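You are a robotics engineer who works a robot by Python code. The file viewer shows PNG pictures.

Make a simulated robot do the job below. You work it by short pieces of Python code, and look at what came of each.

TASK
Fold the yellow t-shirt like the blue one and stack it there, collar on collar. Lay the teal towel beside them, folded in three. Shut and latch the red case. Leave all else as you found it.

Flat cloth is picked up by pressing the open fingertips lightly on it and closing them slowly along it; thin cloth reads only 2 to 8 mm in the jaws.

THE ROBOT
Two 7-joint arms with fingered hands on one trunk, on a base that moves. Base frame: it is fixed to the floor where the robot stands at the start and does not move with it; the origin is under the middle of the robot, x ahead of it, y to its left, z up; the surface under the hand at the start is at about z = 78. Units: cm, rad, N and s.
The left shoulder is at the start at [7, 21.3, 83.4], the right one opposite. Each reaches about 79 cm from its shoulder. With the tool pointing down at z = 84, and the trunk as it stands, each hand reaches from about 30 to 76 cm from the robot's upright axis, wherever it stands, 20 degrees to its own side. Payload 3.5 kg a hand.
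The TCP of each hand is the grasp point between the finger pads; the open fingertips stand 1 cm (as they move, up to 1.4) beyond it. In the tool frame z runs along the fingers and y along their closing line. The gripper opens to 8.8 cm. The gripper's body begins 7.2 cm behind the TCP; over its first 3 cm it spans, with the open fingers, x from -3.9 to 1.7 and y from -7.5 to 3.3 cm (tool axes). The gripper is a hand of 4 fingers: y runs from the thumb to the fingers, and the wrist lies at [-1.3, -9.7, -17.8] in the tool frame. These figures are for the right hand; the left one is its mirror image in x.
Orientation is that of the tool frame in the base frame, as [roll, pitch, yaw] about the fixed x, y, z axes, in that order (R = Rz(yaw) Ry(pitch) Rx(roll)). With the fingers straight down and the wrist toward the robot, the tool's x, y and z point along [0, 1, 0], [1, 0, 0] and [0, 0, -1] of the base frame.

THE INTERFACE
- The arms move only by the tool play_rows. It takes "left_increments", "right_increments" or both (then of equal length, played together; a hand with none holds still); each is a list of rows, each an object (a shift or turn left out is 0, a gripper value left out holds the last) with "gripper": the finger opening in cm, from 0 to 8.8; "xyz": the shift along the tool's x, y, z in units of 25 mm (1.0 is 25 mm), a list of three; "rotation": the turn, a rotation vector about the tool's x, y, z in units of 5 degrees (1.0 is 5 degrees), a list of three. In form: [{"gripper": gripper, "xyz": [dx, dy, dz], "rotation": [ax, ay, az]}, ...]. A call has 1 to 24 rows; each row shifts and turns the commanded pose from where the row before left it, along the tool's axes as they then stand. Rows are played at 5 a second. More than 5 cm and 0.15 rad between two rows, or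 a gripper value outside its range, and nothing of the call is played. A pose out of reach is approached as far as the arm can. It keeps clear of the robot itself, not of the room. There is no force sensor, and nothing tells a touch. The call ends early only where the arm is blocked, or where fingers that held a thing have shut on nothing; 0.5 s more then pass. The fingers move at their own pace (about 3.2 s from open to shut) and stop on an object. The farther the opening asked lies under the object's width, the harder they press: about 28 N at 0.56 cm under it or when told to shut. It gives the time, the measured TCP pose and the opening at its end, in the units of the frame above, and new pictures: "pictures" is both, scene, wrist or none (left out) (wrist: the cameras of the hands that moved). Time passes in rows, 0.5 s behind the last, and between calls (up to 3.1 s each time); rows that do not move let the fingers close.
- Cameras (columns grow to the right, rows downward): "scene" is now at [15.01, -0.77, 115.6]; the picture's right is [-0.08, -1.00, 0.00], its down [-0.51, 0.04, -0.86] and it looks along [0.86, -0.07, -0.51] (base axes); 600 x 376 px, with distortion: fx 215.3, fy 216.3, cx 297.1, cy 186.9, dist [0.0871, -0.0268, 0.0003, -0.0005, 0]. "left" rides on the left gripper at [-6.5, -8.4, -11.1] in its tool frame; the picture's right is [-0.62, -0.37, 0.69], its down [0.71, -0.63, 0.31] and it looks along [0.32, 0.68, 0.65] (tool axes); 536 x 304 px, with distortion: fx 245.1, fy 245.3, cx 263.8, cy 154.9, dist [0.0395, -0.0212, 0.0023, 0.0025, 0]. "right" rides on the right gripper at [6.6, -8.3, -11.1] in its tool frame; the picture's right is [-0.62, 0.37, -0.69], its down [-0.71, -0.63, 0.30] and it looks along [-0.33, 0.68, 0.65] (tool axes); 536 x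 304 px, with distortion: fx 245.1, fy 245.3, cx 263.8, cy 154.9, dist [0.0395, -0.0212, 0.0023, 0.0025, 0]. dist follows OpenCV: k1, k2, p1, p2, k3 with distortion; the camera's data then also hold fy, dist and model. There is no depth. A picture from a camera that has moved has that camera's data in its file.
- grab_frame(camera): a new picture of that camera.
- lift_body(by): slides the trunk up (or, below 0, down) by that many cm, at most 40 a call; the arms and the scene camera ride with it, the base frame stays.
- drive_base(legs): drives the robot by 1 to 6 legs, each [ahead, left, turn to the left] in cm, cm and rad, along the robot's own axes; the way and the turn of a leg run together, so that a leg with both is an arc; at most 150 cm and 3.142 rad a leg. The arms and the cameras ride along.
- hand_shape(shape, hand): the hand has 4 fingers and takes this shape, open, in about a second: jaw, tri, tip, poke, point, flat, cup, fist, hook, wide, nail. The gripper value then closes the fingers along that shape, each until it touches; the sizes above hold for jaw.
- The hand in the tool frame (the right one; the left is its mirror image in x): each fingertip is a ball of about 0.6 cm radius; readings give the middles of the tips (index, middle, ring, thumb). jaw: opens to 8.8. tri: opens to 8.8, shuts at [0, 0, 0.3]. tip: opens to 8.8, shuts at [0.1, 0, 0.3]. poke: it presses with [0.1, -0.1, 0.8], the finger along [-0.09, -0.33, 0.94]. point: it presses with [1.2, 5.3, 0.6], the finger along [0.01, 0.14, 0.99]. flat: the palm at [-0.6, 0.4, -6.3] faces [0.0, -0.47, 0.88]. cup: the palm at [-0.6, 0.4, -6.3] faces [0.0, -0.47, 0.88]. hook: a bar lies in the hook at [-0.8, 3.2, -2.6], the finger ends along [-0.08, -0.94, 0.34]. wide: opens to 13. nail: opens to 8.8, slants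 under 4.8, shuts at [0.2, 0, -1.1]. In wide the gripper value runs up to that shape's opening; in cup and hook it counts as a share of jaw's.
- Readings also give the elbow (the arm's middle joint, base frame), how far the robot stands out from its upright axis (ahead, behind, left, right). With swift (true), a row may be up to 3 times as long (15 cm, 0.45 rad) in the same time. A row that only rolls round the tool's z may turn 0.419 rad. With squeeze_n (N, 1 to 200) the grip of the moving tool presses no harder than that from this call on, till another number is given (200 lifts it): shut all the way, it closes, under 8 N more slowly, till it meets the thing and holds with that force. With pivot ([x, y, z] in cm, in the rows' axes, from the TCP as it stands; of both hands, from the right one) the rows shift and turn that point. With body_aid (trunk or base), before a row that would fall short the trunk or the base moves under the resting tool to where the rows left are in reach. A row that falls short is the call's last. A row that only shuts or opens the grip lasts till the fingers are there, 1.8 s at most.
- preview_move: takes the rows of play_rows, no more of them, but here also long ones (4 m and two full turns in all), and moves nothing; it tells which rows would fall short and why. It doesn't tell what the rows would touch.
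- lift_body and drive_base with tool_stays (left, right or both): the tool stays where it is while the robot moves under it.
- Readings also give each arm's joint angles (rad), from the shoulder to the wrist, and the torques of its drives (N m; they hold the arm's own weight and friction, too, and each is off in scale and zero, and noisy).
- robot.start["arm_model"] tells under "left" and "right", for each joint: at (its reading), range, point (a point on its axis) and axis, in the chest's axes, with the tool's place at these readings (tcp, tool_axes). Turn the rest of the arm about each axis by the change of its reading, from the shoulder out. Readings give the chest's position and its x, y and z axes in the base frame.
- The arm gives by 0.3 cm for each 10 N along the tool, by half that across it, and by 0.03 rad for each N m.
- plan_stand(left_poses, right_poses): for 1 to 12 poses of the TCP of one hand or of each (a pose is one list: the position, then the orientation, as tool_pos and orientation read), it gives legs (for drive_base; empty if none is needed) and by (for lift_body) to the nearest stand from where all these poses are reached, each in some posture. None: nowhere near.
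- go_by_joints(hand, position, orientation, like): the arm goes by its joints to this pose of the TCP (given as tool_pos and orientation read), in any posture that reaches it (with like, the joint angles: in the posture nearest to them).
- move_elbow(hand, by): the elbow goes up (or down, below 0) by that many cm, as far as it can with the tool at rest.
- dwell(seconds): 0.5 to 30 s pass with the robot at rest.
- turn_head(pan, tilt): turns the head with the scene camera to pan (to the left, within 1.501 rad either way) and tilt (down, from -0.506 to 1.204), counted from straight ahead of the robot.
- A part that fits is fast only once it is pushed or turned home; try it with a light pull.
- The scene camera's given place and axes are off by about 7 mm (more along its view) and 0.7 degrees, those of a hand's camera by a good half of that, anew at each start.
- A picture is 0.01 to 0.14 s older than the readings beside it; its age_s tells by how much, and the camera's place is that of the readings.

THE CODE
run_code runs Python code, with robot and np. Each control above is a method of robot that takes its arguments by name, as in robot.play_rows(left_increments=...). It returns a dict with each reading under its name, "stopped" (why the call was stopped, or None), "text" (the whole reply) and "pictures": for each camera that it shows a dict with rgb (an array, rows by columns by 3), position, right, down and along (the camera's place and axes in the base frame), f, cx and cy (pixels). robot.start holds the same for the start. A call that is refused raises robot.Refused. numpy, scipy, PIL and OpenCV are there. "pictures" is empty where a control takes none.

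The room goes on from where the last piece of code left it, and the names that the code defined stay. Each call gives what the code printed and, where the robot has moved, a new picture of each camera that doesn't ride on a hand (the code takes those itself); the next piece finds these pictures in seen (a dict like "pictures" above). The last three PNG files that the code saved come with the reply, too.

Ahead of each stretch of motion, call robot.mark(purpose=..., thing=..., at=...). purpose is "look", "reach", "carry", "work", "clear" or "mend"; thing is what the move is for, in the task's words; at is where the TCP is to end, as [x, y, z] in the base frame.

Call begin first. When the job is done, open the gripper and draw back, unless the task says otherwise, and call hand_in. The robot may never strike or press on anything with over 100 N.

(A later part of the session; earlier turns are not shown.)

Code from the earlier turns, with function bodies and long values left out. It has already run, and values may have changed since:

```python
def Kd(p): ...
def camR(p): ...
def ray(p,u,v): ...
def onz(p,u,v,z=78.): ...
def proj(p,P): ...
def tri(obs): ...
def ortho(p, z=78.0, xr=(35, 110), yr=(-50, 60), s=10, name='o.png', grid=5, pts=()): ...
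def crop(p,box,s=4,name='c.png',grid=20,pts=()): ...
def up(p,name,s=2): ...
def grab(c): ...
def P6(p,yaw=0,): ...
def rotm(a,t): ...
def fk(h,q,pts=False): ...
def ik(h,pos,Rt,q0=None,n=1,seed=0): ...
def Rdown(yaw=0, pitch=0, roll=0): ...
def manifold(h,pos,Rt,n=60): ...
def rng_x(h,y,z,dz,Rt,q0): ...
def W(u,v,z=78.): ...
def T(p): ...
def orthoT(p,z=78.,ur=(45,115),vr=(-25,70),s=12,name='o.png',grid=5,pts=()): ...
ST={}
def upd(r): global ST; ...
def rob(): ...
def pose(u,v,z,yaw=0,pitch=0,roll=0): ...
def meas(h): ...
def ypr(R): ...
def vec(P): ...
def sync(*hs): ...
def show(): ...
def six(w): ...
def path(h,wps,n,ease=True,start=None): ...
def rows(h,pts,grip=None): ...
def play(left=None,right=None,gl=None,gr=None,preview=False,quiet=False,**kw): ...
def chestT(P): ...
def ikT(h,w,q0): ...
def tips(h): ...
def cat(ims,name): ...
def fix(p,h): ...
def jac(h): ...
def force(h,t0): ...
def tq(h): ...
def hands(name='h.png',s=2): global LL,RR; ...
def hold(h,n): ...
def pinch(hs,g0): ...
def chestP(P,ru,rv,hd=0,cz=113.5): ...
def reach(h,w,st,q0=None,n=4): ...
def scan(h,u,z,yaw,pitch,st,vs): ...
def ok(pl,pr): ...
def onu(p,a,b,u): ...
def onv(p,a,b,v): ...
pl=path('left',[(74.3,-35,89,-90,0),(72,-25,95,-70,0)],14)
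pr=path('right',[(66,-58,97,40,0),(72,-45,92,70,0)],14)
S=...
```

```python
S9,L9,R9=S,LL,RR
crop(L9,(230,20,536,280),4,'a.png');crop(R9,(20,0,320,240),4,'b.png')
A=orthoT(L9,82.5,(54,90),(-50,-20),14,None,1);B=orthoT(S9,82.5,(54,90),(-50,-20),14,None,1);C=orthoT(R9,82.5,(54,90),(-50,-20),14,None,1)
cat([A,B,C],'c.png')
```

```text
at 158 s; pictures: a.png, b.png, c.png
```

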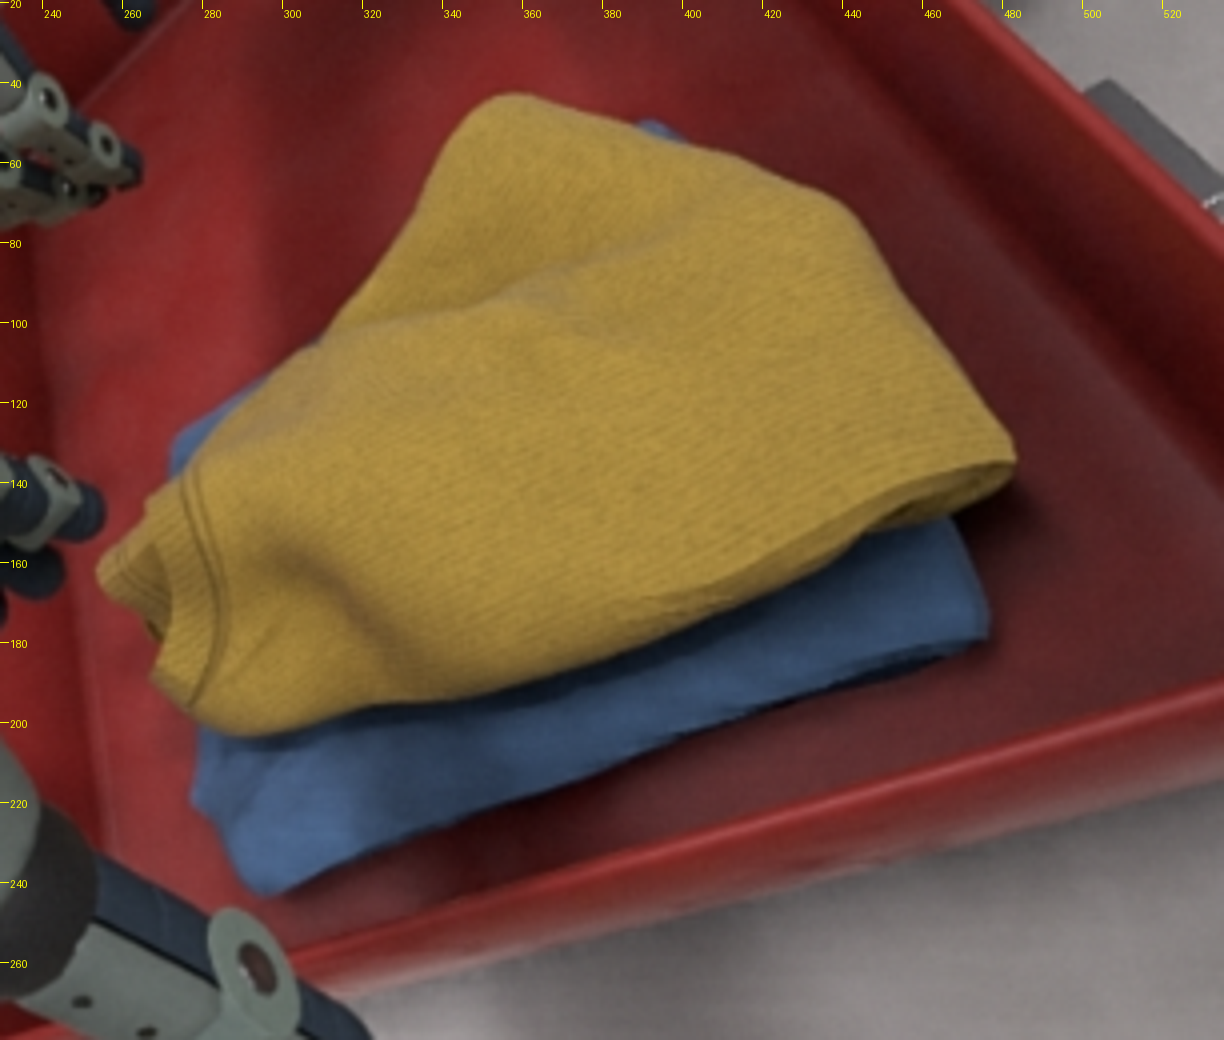

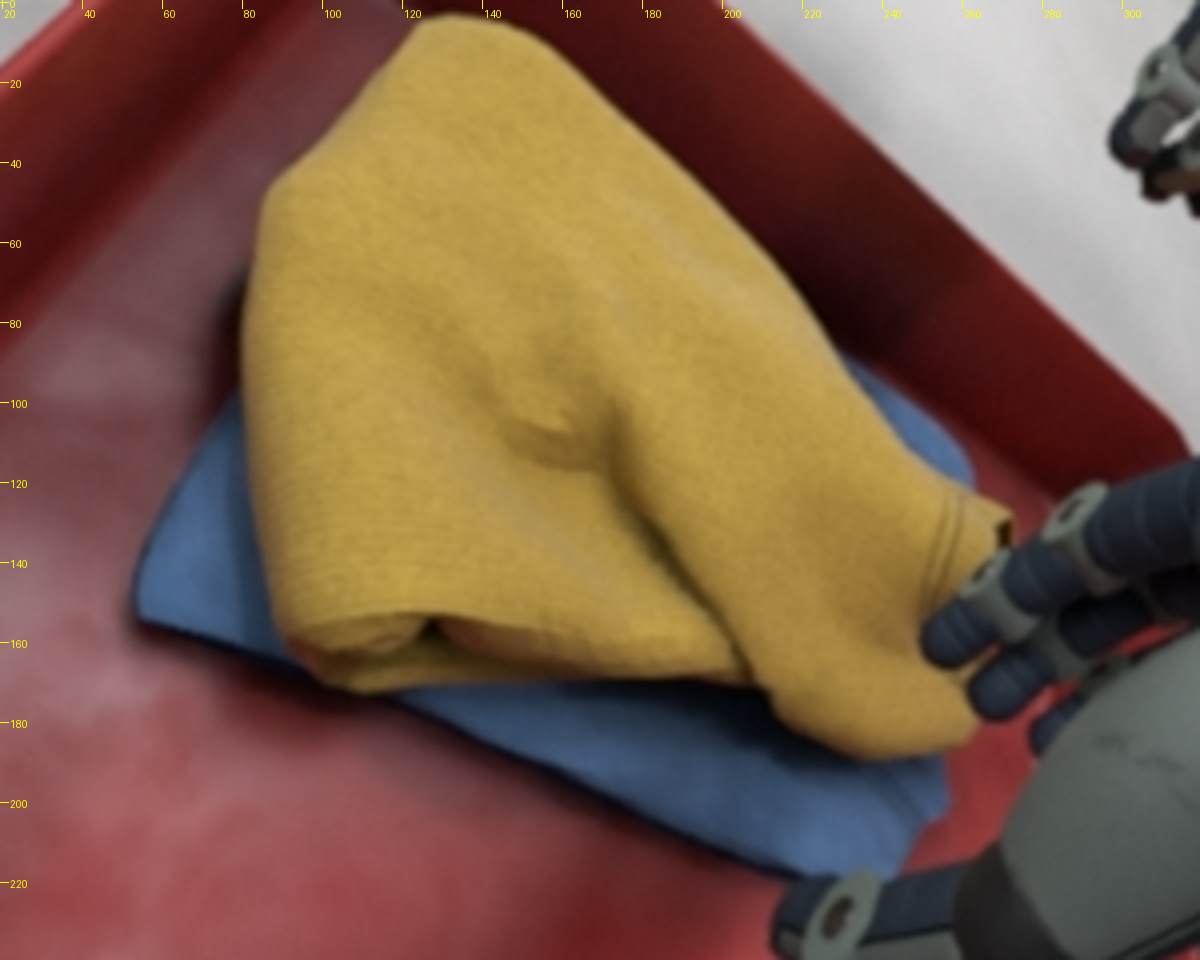

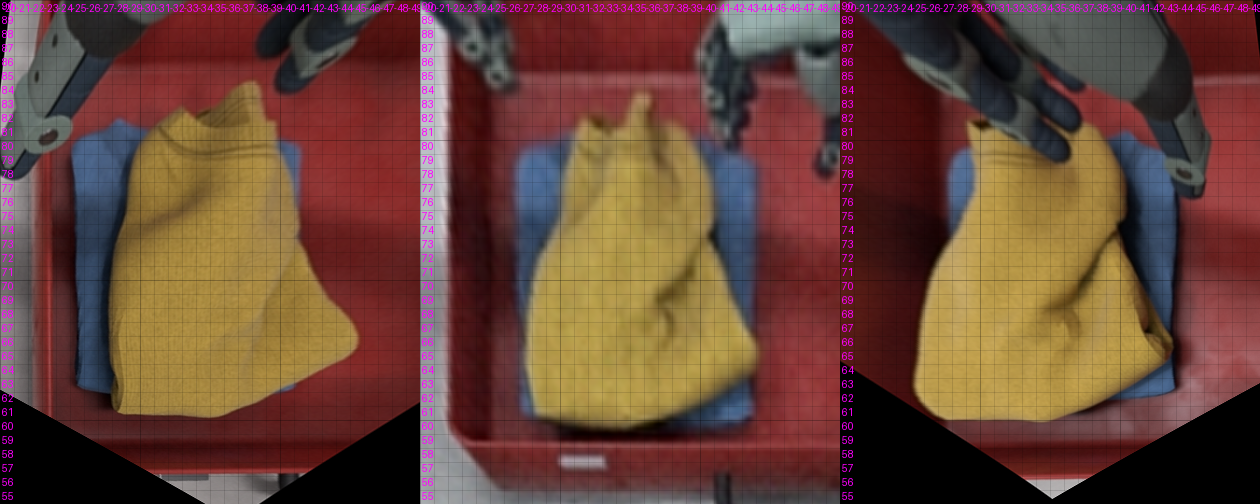

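```python
robot.mark(purpose='mend',thing='yellow t-shirt: take it by both corners of the fold',at=list(W(65,-40.3,82.3)))
pl=path('left',[(65,-27,93,-20,0,-10)],14)
pr=path('right',[(67,-41.5,90.5,48,4,6),(65,-40.3,87,35,8,10)],14)
if ok(pl,pr):
    r=play(pl,pr,4.7,4.7)
    hands();S=grab('scene')
    tp=[T(t) for t in tips('right')]
    A=orthoT(LL,82.5,(54,78),(-48,-22),17,None,1,tp);B=orthoT(S,82.5,(54,78),(-48,-22),17,None,1,tp);C=orthoT(RR,82.5,(54,78),(-48,-22),17,None,1,tp)
    cat([A,B,C],'c.png')
```

```text
left meas [ 65.03 -26.82  92.94 -19.87   0.32 -10.31] cmd [ 65. -27.  93. -20.  -0. -10.] grip 4.76 
    q [2.306, 0.853, 0.628, 2.03, 0.466, 0.058, -0.771] tq [11.35, -3.34, 4.86, -1.39, -0.83, 0.34, -0.05]
right meas [ 65.09 -40.27  86.92  35.21   7.94   9.72] cmd [ 65.  -40.3  87.   35.    8.   10. ] grip 4.63 
    q [1.874, 0.278, 0.93, 1.815, 0.335, 0.351, -0.716] tq [16.7, -0.66, 5.0, -1.11, -0.7, 0.29, 0.09]
t 160.7 robot [ 14.89 -45.45   0.  ] chest z 113.58 stopped None
at 161 s; pictures: scene, l.png, r.png, c.png
```

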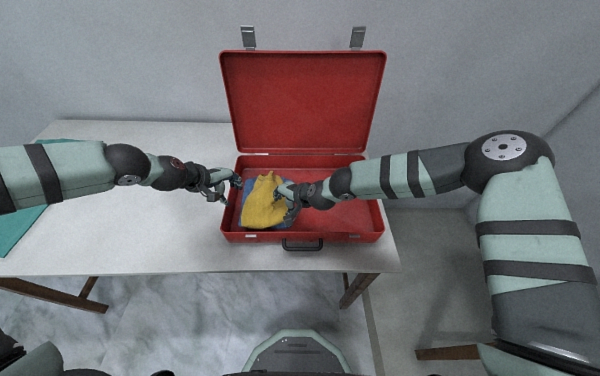

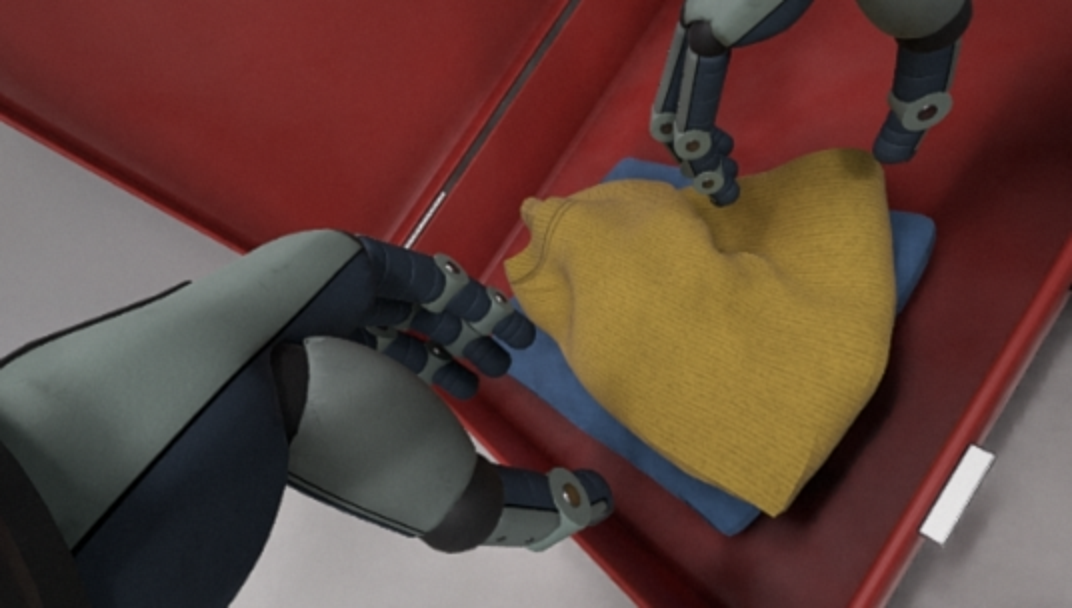

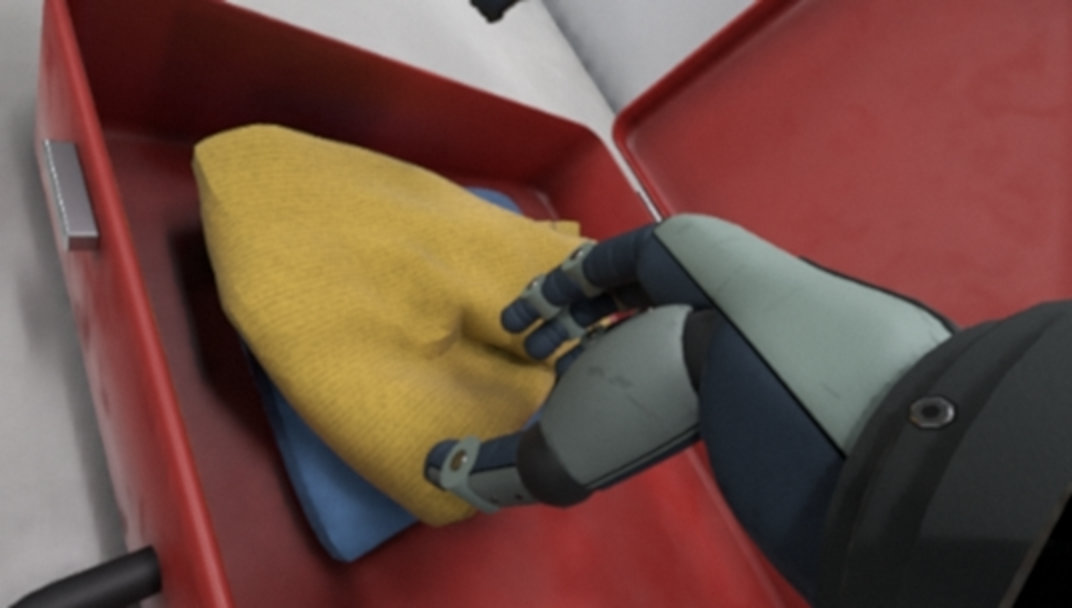

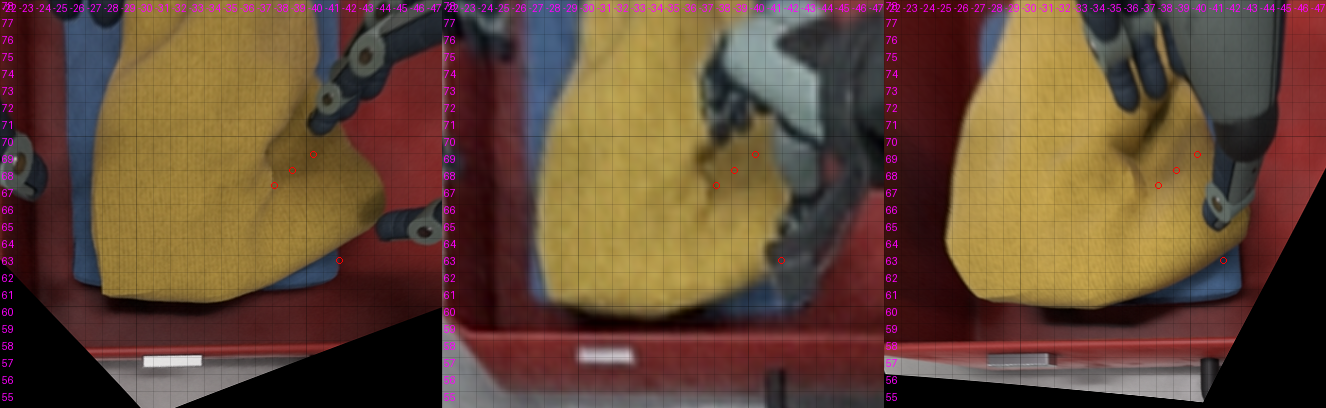

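```python
t0={h:tq(h) for h in('left','right')}
play(None,path('right',[(64.8,-40.1,82.3,33,8,10)],7))
print(force('right',t0['right']),ST['right_fingertips'])
hands()
```

```text
left meas [ 65.05 -26.82  92.97 -19.99   0.32 -10.2 ] cmd [ 65. -27.  93. -20.  -0. -10.] grip 4.76 
    q [2.306, 0.852, 0.628, 2.028, 0.466, 0.056, -0.773] tq [10.45, -3.8, 5.07, -1.69, -0.87, 0.26, -0.06]
right meas [ 64.9  -40.04  82.3   33.19   7.88   9.89] cmd [ 64.8 -40.1  82.3  33.    8.   10. ] grip 4.65 
    q [1.754, 0.246, 0.897, 1.759, 0.272, 0.431, -0.759] tq [15.0, -0.22, 3.98, -0.46, -0.5, 0.11, -0.01]
t 162.4 robot [ 14.89 -45.45   0.  ] chest z 113.59 stopped None
[1.07 1.02 2.31] [[0.55, 2.86, 0.33], [-0.9, 3.02, 0.3], [-2.36, 2.99, 0.01], [-0.03, -3.02, 0.26]]
at 163 s; pictures: scene, l.png, r.png
```

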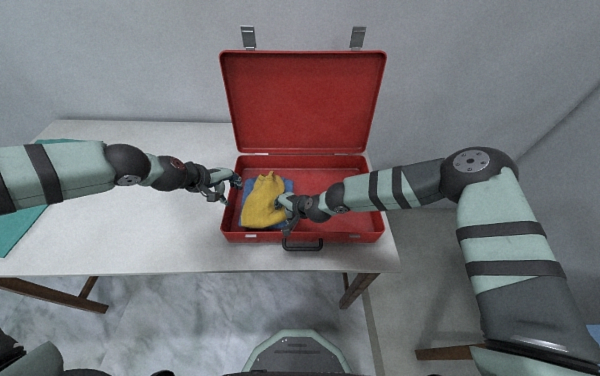

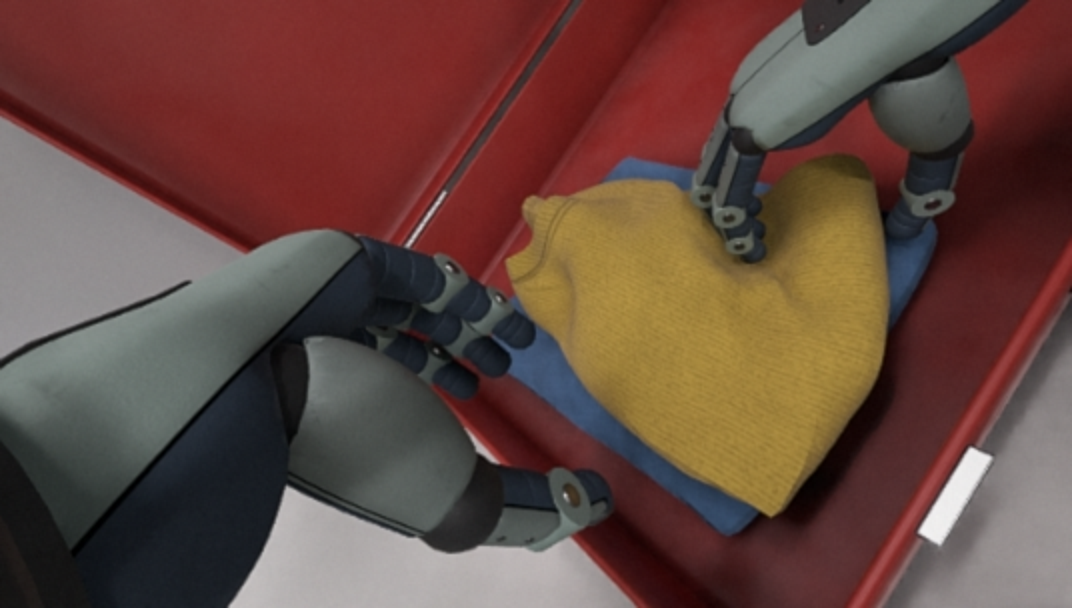

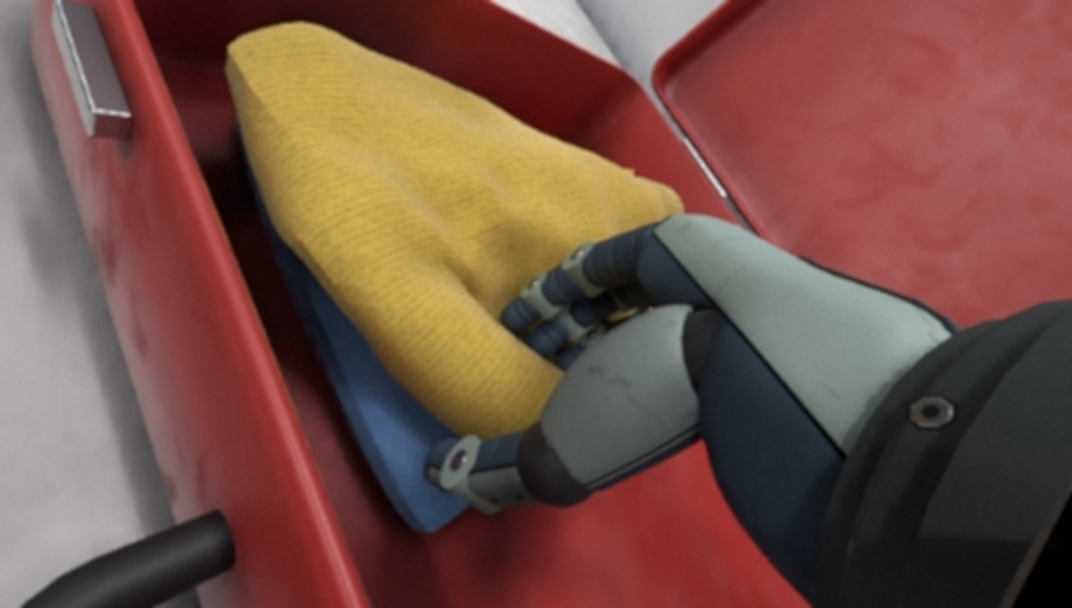

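```python
steps=[4.3,3.9,3.5,3.1,2.7,2.3,1.9,1.5,0,0,0]
play(None,[(64.8,-40.1,82.1,33,8,10)]*len(steps),None,steps)
hands();up(LL,'a.png')
pr=path('right',[(65.2,-40.3,83.2,30,7,10),(66,-42,84.2,12,5,10)],10)
play(None,pr)
hands();S=grab('scene')
```

```text
left meas [ 65.05 -26.8   92.95 -19.99   0.32 -10.2 ] cmd [ 65. -27.  93. -20.  -0. -10.] grip 4.76 
    q [2.306, 0.852, 0.628, 2.028, 0.466, 0.056, -0.773] tq [11.2, -3.33, 5.22, -1.44, -0.83, 0.29, -0.07]
right meas [ 65.03 -39.98  82.3   33.19   8.22   9.9 ] cmd [ 64.8 -40.1  82.1  33.    8.   10. ] grip 1.14 
    q [1.752, 0.244, 0.895, 1.758, 0.269, 0.435, -0.763] tq [13.02, -1.23, 2.9, 0.05, 0.29, -0.4, 0.06]
t 169.0 robot [ 14.89 -45.45   0.  ] chest z 113.58 stopped None
left meas [ 65.06 -26.8   92.95 -19.99   0.32 -10.2 ] cmd [ 65. -27.  93. -20.  -0. -10.] grip 4.76 
    q [2.306, 0.852, 0.628, 2.028, 0.466, 0.056, -0.773] tq [10.91, -3.86, 5.22, -1.47, -0.85, 0.27, -0.04]
right meas [ 66.11 -41.92  84.18  12.19   4.83   9.78] cmd [ 66.  -42.   84.2  12.    5.   10. ] grip 0.78 
    q [1.803, 0.178, 1.002, 1.782, 0.681, 0.562, -0.241] tq [17.31, 0.65, 4.65, -1.02, -0.39, 0.28, 0.03]
t 172.6 robot [ 14.89 -45.45   0.  ] chest z 113.58 stopped None
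at 173 s; pictures: scene, a.png, l.png, r.png
```

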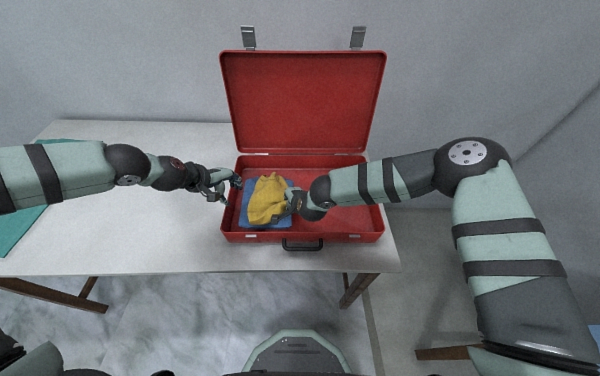

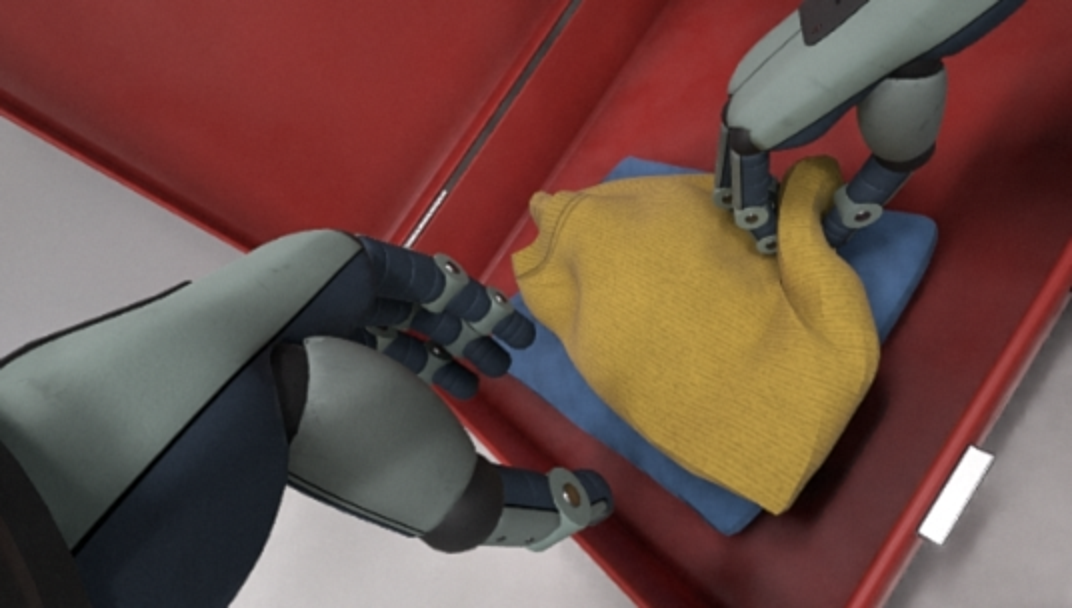

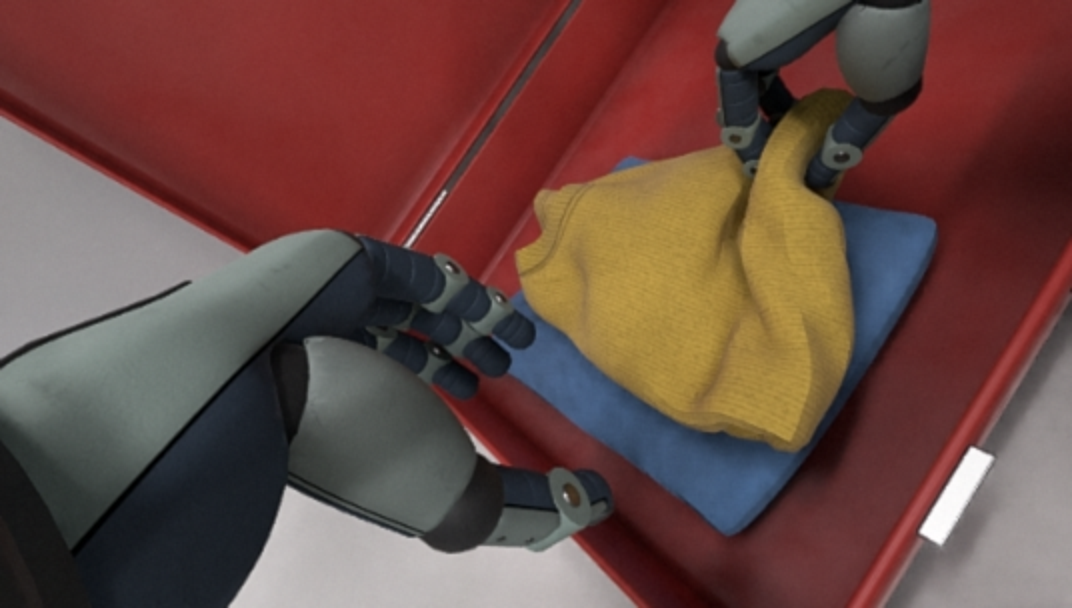

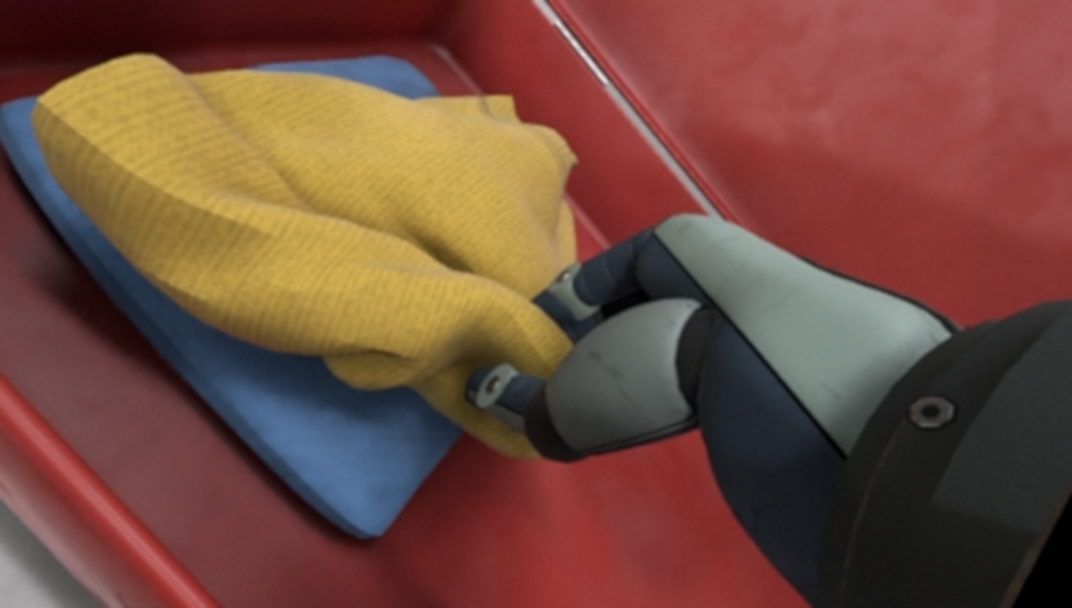

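```python
X,e=tri([(LL,399,224),(RR,18,50)]);print(T(X),e)
X,e=tri([(LL,353,213),(RR,78,29)]);print(T(X),e)
A=orthoT(LL,84,(54,78),(-48,-22),17,None,1);B=orthoT(S,84,(54,78),(-48,-22),17,None,1);C=orthoT(RR,84,(54,78),(-48,-22),17,None,1)
cat([A,B,C],'c.png')
```

```text
[ 60.77 -30.56  84.85] [array([-1.2, -1.1]), array([-2.9,  0.4])]
[ 63.92 -29.49  84.68] [array([-0.9, -1. ]), array([-2.3,  0.2])]
at 173 s; pictures: c.png
```

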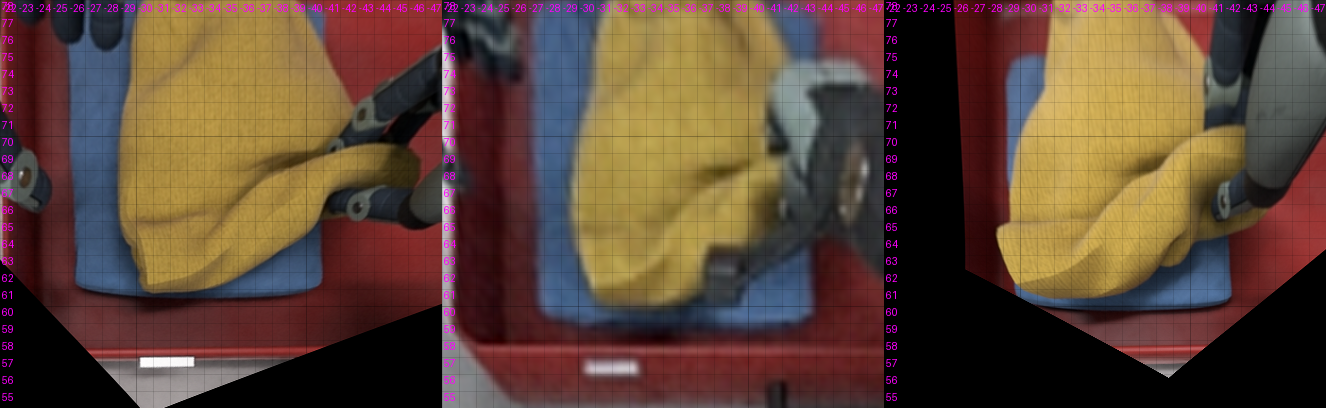

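```python
pl=path('left',[(63,-31.5,90.5,-17,2,-10),(62.6,-32.9,87.3,-16,4,-10)],9)
pr=path('right',[(66,-42.8,84.2,12,5,10)],9)
if ok(pl,pr):
    play(pl,pr)
    hands();S=grab('scene');tp=[T(t) for t in tips('left')]
    A=orthoT(LL,84,(54,78),(-48,-22),17,None,1,tp);B=orthoT(LL,85,(54,78),(-48,-22),17,None,1,tp);C=orthoT(RR,84,(54,78),(-48,-22),17,None,1,tp)
    cat([A,B,C],'c.png')
```

```text
left meas [ 62.62 -32.81  87.28 -15.89   3.98 -10.11] cmd [ 62.6 -32.9  87.3 -16.    4.  -10. ] grip 4.76 
    q [2.105, 0.705, 0.656, 2.159, 0.358, 0.456, -0.625] tq [11.27, -1.34, 4.34, -0.17, -0.84, 0.44, -0.11]
right meas [ 66.05 -42.78  84.12  12.31   4.83   9.72] cmd [ 66.  -42.8  84.2  12.    5.   10. ] grip 0.78 
    q [1.81, 0.202, 0.99, 1.801, 0.665, 0.565, -0.253] tq [17.09, 0.07, 4.87, -1.03, -0.33, 0.33, 0.07]
t 175.1 robot [ 14.89 -45.45   0.  ] chest z 113.58 stopped None
at 176 s; pictures: scene, l.png, r.png, c.png
```

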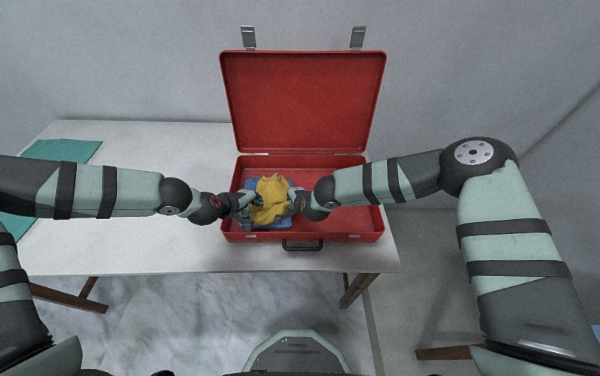

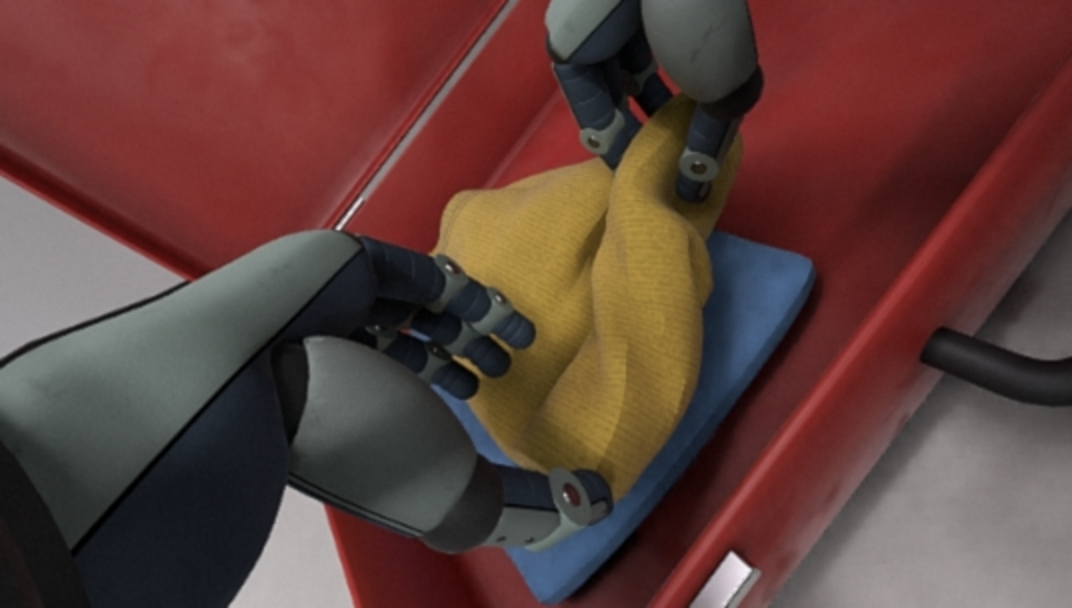

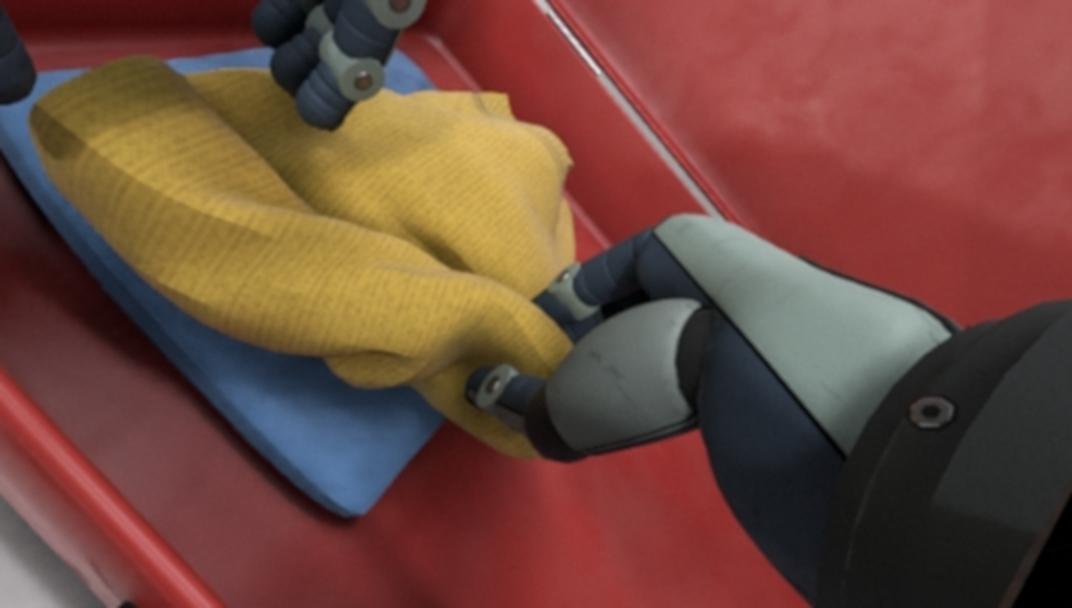

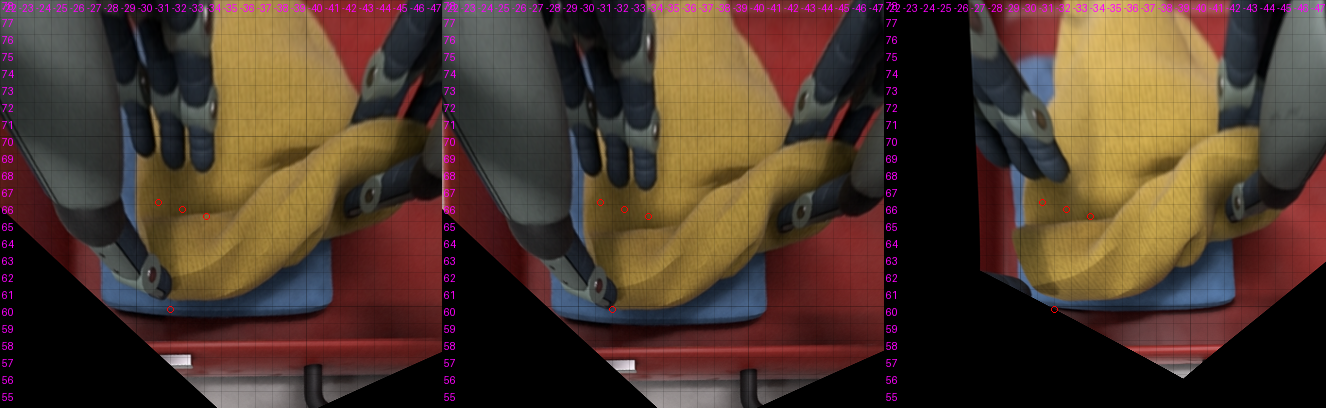

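```python
t0={h:tq(h) for h in('left','right')}
play(path('left',[(62.4,-33.5,85.5,-14,4,-10),(62.5,-33.6,82.7,-14,4,-10)],8),None)
f=force('left',t0['left']);print(f,ST['left_fingertips'])
hands();up(LL,'a.png')
if np.linalg.norm(f)<12 and ST['left_grip_width']>3:
    steps=[4.3,3.9,3.5,3.1,2.7,2.3,1.9,1.5,0,0,0]
    play([(62.5,-33.6,82.5,-14,4,-10)]*len(steps),None,steps)
    hands()
```

```text
left meas [ 62.57 -33.5   82.8  -14.32   4.09 -10.28] cmd [ 62.5 -33.6  82.7 -14.    4.  -10. ] grip 4.76 
    q [1.95, 0.661, 0.654, 2.101, 0.271, 0.559, -0.668] tq [10.1, -0.92, 3.18, 0.16, -0.47, 0.08, -0.12]
right meas [ 66.05 -42.79  84.14  12.31   4.83   9.72] cmd [ 66.  -42.8  84.2  12.    5.   10. ] grip 0.78 
    q [1.81, 0.202, 0.99, 1.801, 0.667, 0.564, -0.253] tq [16.41, -0.14, 4.81, -1.4, -0.36, 0.33, 0.05]
t 181.4 robot [ 14.89 -45.45   0.  ] chest z 113.54 stopped None
[ 1.32 -1.31  1.65] [[-0.51, 2.93, 0.41], [0.98, 2.9, 0.25], [2.34, 3.02, -0.04], [0.03, -2.98, 0.28]]
left meas [ 62.62 -33.53  82.64 -13.79   4.32  -9.88] cmd [ 62.5 -33.6  82.5 -14.    4.  -10. ] grip 0.96 
    q [1.944, 0.654, 0.654, 2.101, 0.272, 0.576, -0.66] tq [10.2, -1.64, 2.54, 1.06, 0.12, -0.12, -0.05]
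right meas [ 66.05 -42.8   84.13  12.3    4.83   9.83] cmd [ 66.  -42.8  84.2  12.    5.   10. ] grip 0.78 
    q [1.81, 0.202, 0.99, 1.801, 0.667, 0.564, -0.253] tq [16.92, 0.23, 4.71, -1.2, -0.25, 0.43, 0.09]
t 185.7 robot [ 14.89 -45.45   0.  ] chest z 113.54 stopped None
at 186 s; pictures: scene, a.png, l.png, r.png
```

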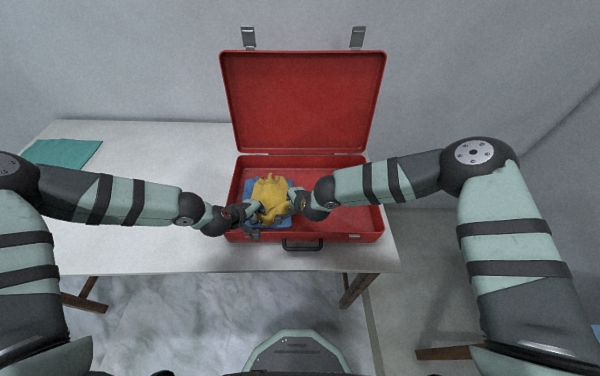

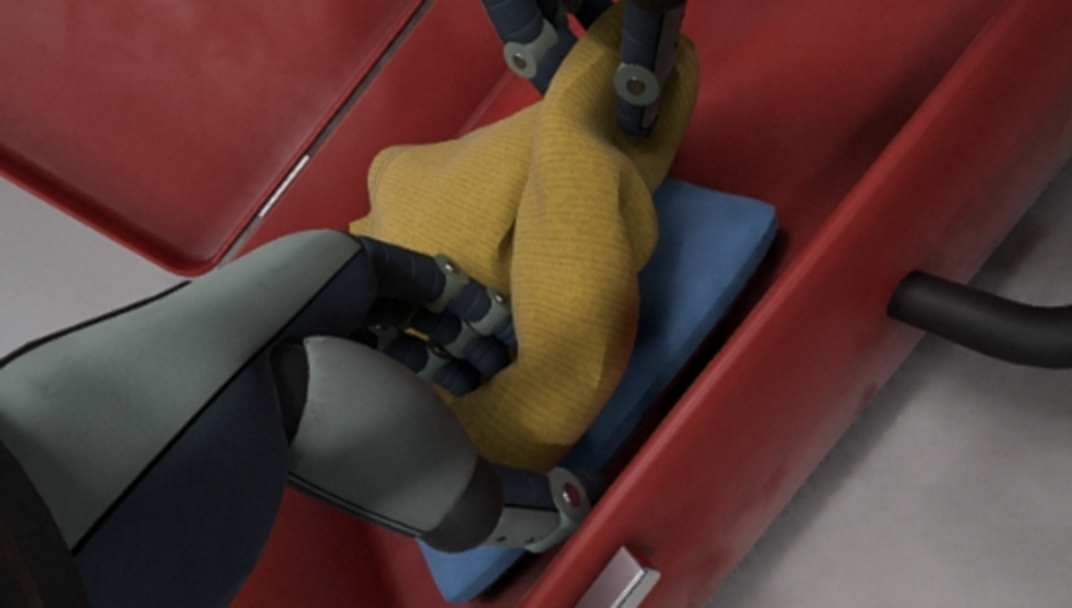

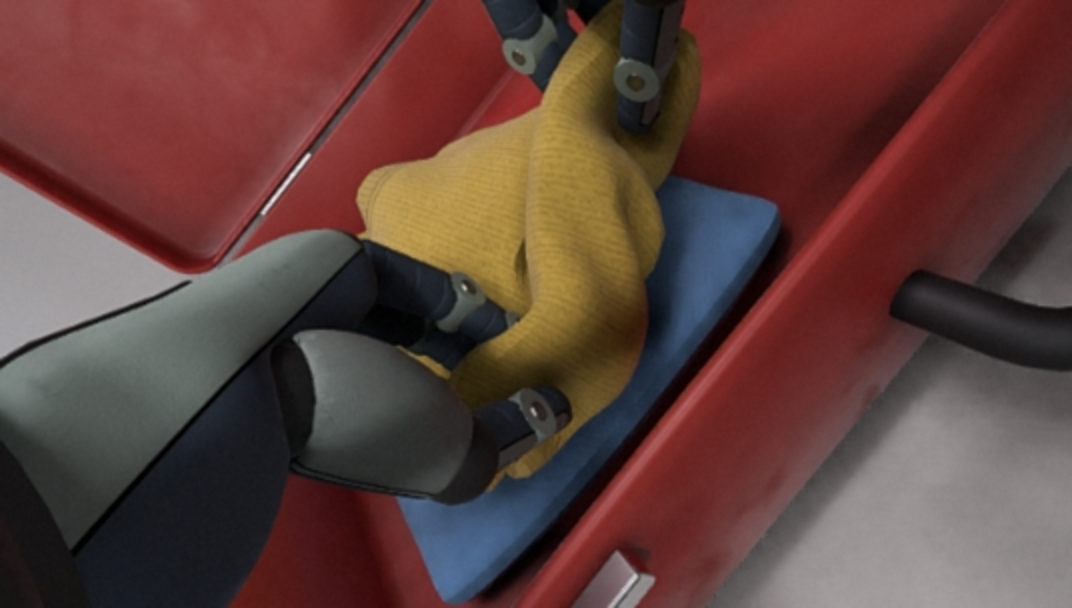

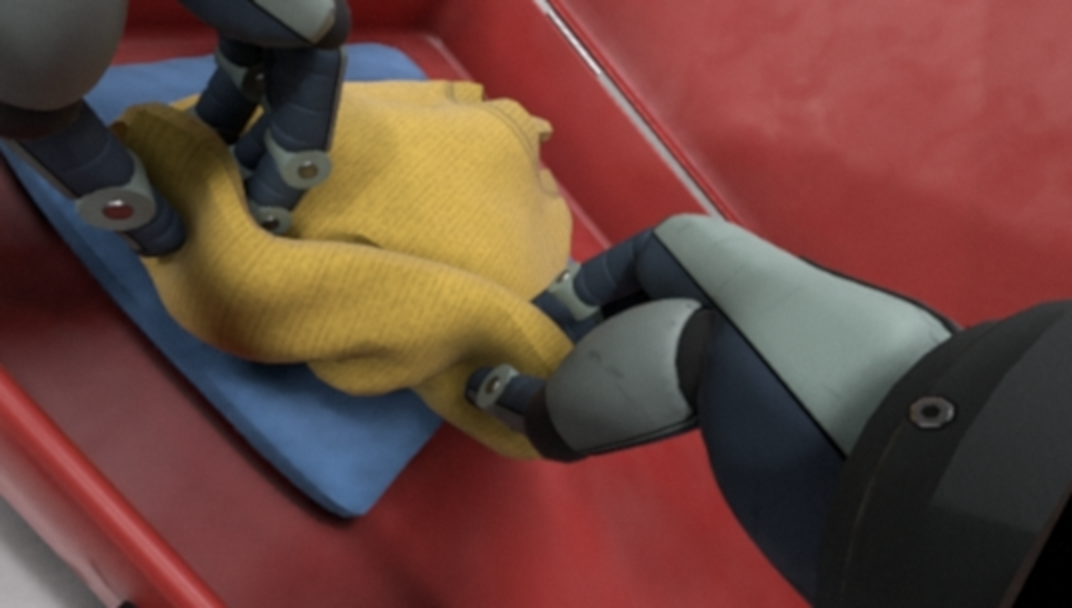

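```python
robot.mark(purpose='mend',thing='yellow t-shirt: hang it out straight',at=list(W(76,-29.6,105)))
pl=path('left',[(64.5,-31.6,87,-11,3,-10),(68,-30,94,-9,2,-10),(74,-29.6,101,-8,0,-10),(76,-29.6,105,-8,0,-10)],20)
pr=path('right',[(66,-42.1,87.3,11,4,10),(68,-40.9,94,9,2,10),(74,-40.6,101,8,0,10),(76,-40.6,105,8,0,10)],20)
if ok(pl,pr):
    play(pl,pr)
    hands();S=grab('scene');crop(S,(190,80,350,250),6,'a.png')
```

```text
left meas [ 76.09 -29.48 104.96  -8.2    0.2  -10.37] cmd [ 76.  -29.6 105.   -8.   -0.  -10. ] grip 0.68 
    q [2.344, 0.51, 0.77, 1.524, 0.639, -0.264, -0.513] tq [13.16, -1.6, 3.94, -4.25, -0.29, 0.58, -0.07]
right meas [ 76.08 -40.42 104.88   8.19   0.09   9.8 ] cmd [ 76.  -40.6 105.    8.   -0.   10. ] grip 0.78 
    q [2.105, 0.021, 1.182, 1.155, 0.963, -0.145, -0.396] tq [17.92, 3.15, 3.47, -2.84, -0.12, 0.47, 0.09]
t 190.8 robot [ 14.89 -45.45   0.  ] chest z 113.55 stopped None
at 192 s; pictures: scene, l.png, r.png, a.png
```

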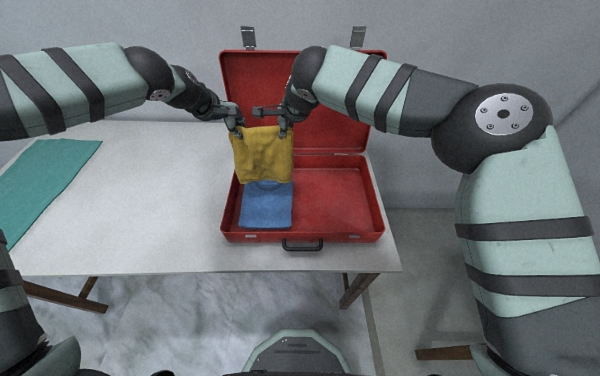

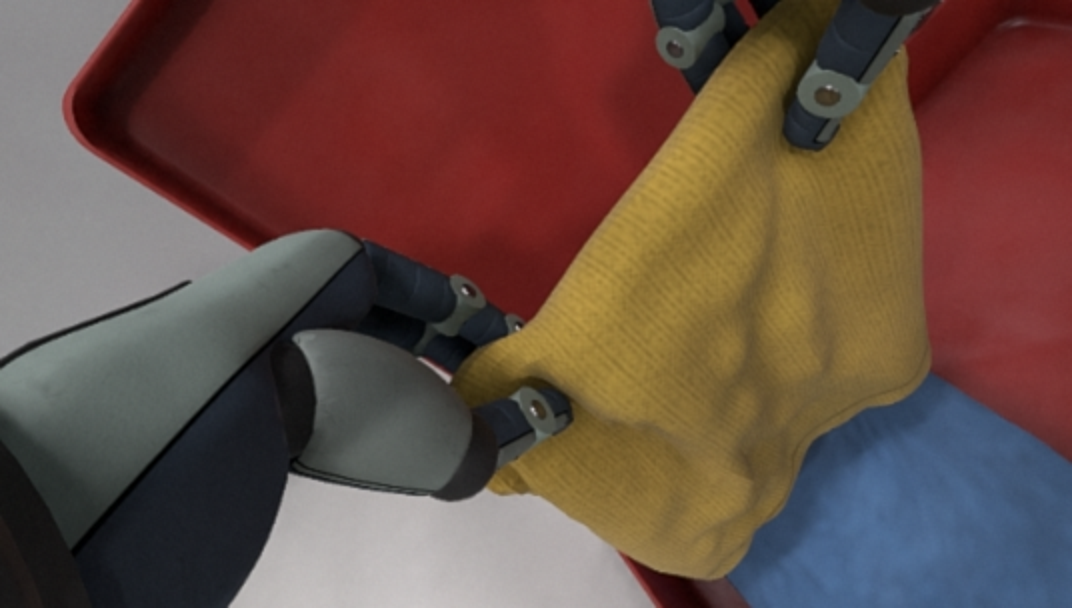

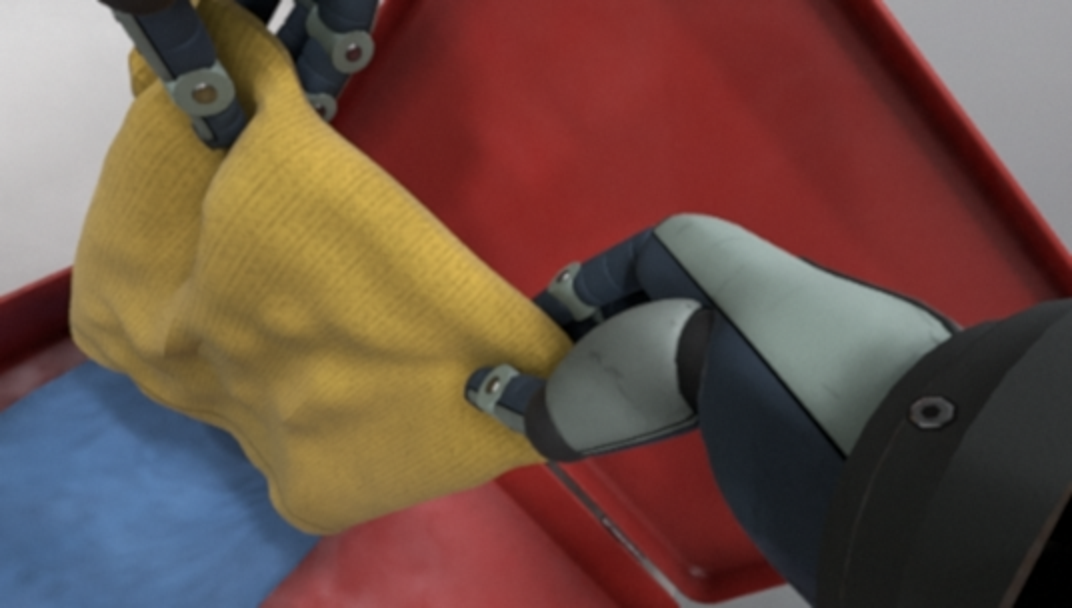

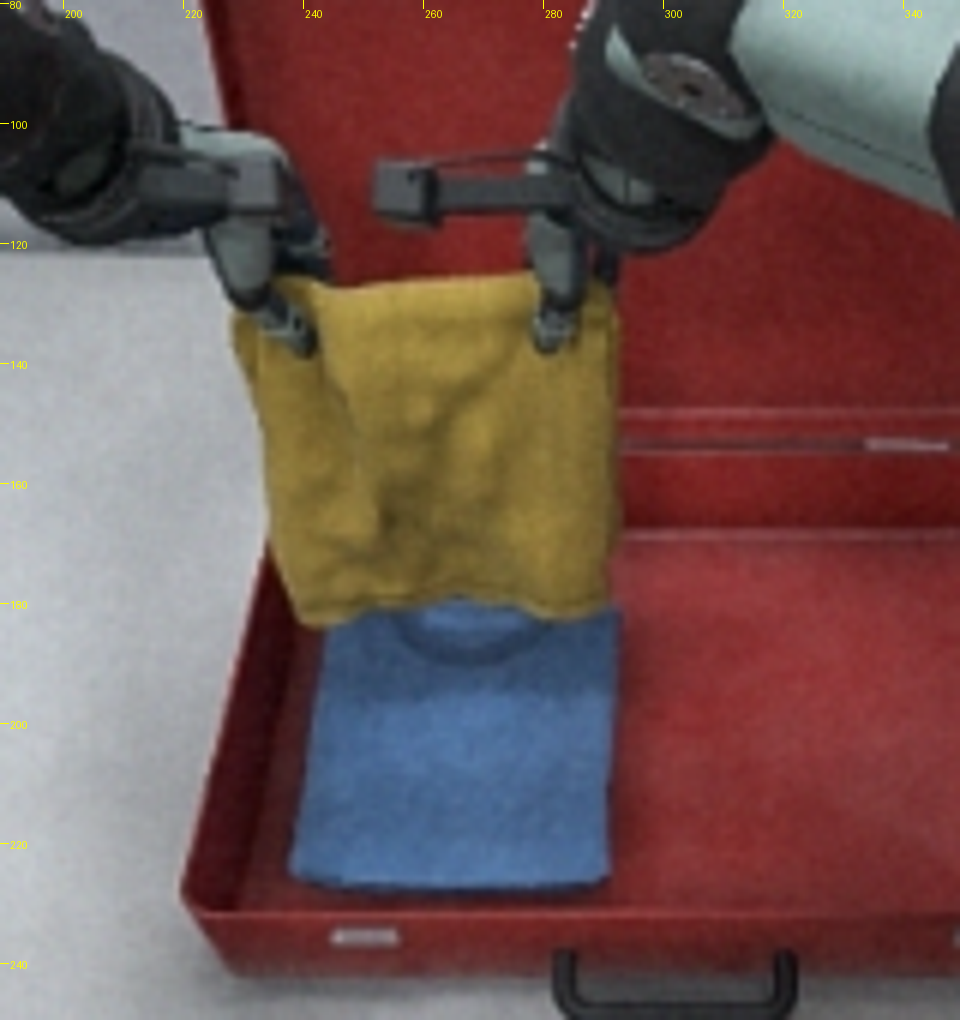

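```python
print(T(tri([(S,239.5,183),(LL,362,289),(RR,36,166)])[0]),T(tri([(S,290.5,181),(LL,465,180),(RR,158,266)])[0]))
print(T(tri([(LL,362,289),(RR,36,166)])[0]),T(tri([(LL,465,180),(RR,158,266)])[0]))
for a,b in((228.5,132),(292.5,131),(239,183),(290.5,181),(260,126)): print((a,b),onu(S,a,b,73),onu(S,a,b,76))
print(proj(S,meas('left')[0]),proj(S,meas('right')[0]))
print('blue',T(onz(S,238,225,80.3)),T(onz(S,290.5,225,80.3)),T(onz(S,264,227.5,80.3)))
```

```text
[ 72.93 -26.97  87.92] [ 74.39 -42.57  86.37]
[ 72.31 -27.91  91.18] [ 73.74 -41.68  88.38]
(228.5, 132) [ 73.  -28.4 107.8] [ 76.   -27.26 105.48]
(292.5, 131) [ 73.   -44.46 108.22] [ 76.   -44.4  105.92]
(239, 183) [ 73.   -26.71  87.67] [ 76.   -25.45  84.  ]
(290.5, 181) [ 73.   -43.49  88.65] [ 76.   -43.36  85.04]
(260, 126) [ 73.   -36.51 109.66] [ 76.   -35.91 107.47]
[[237.38 133.48]] [[277.96 133.98]]
blue [ 61.77 -26.72  80.3 ] [ 61.64 -43.48  80.3 ] [ 60.81 -35.07  80.3 ]
at 192 s; pictures: none, as the robot has not moved
```

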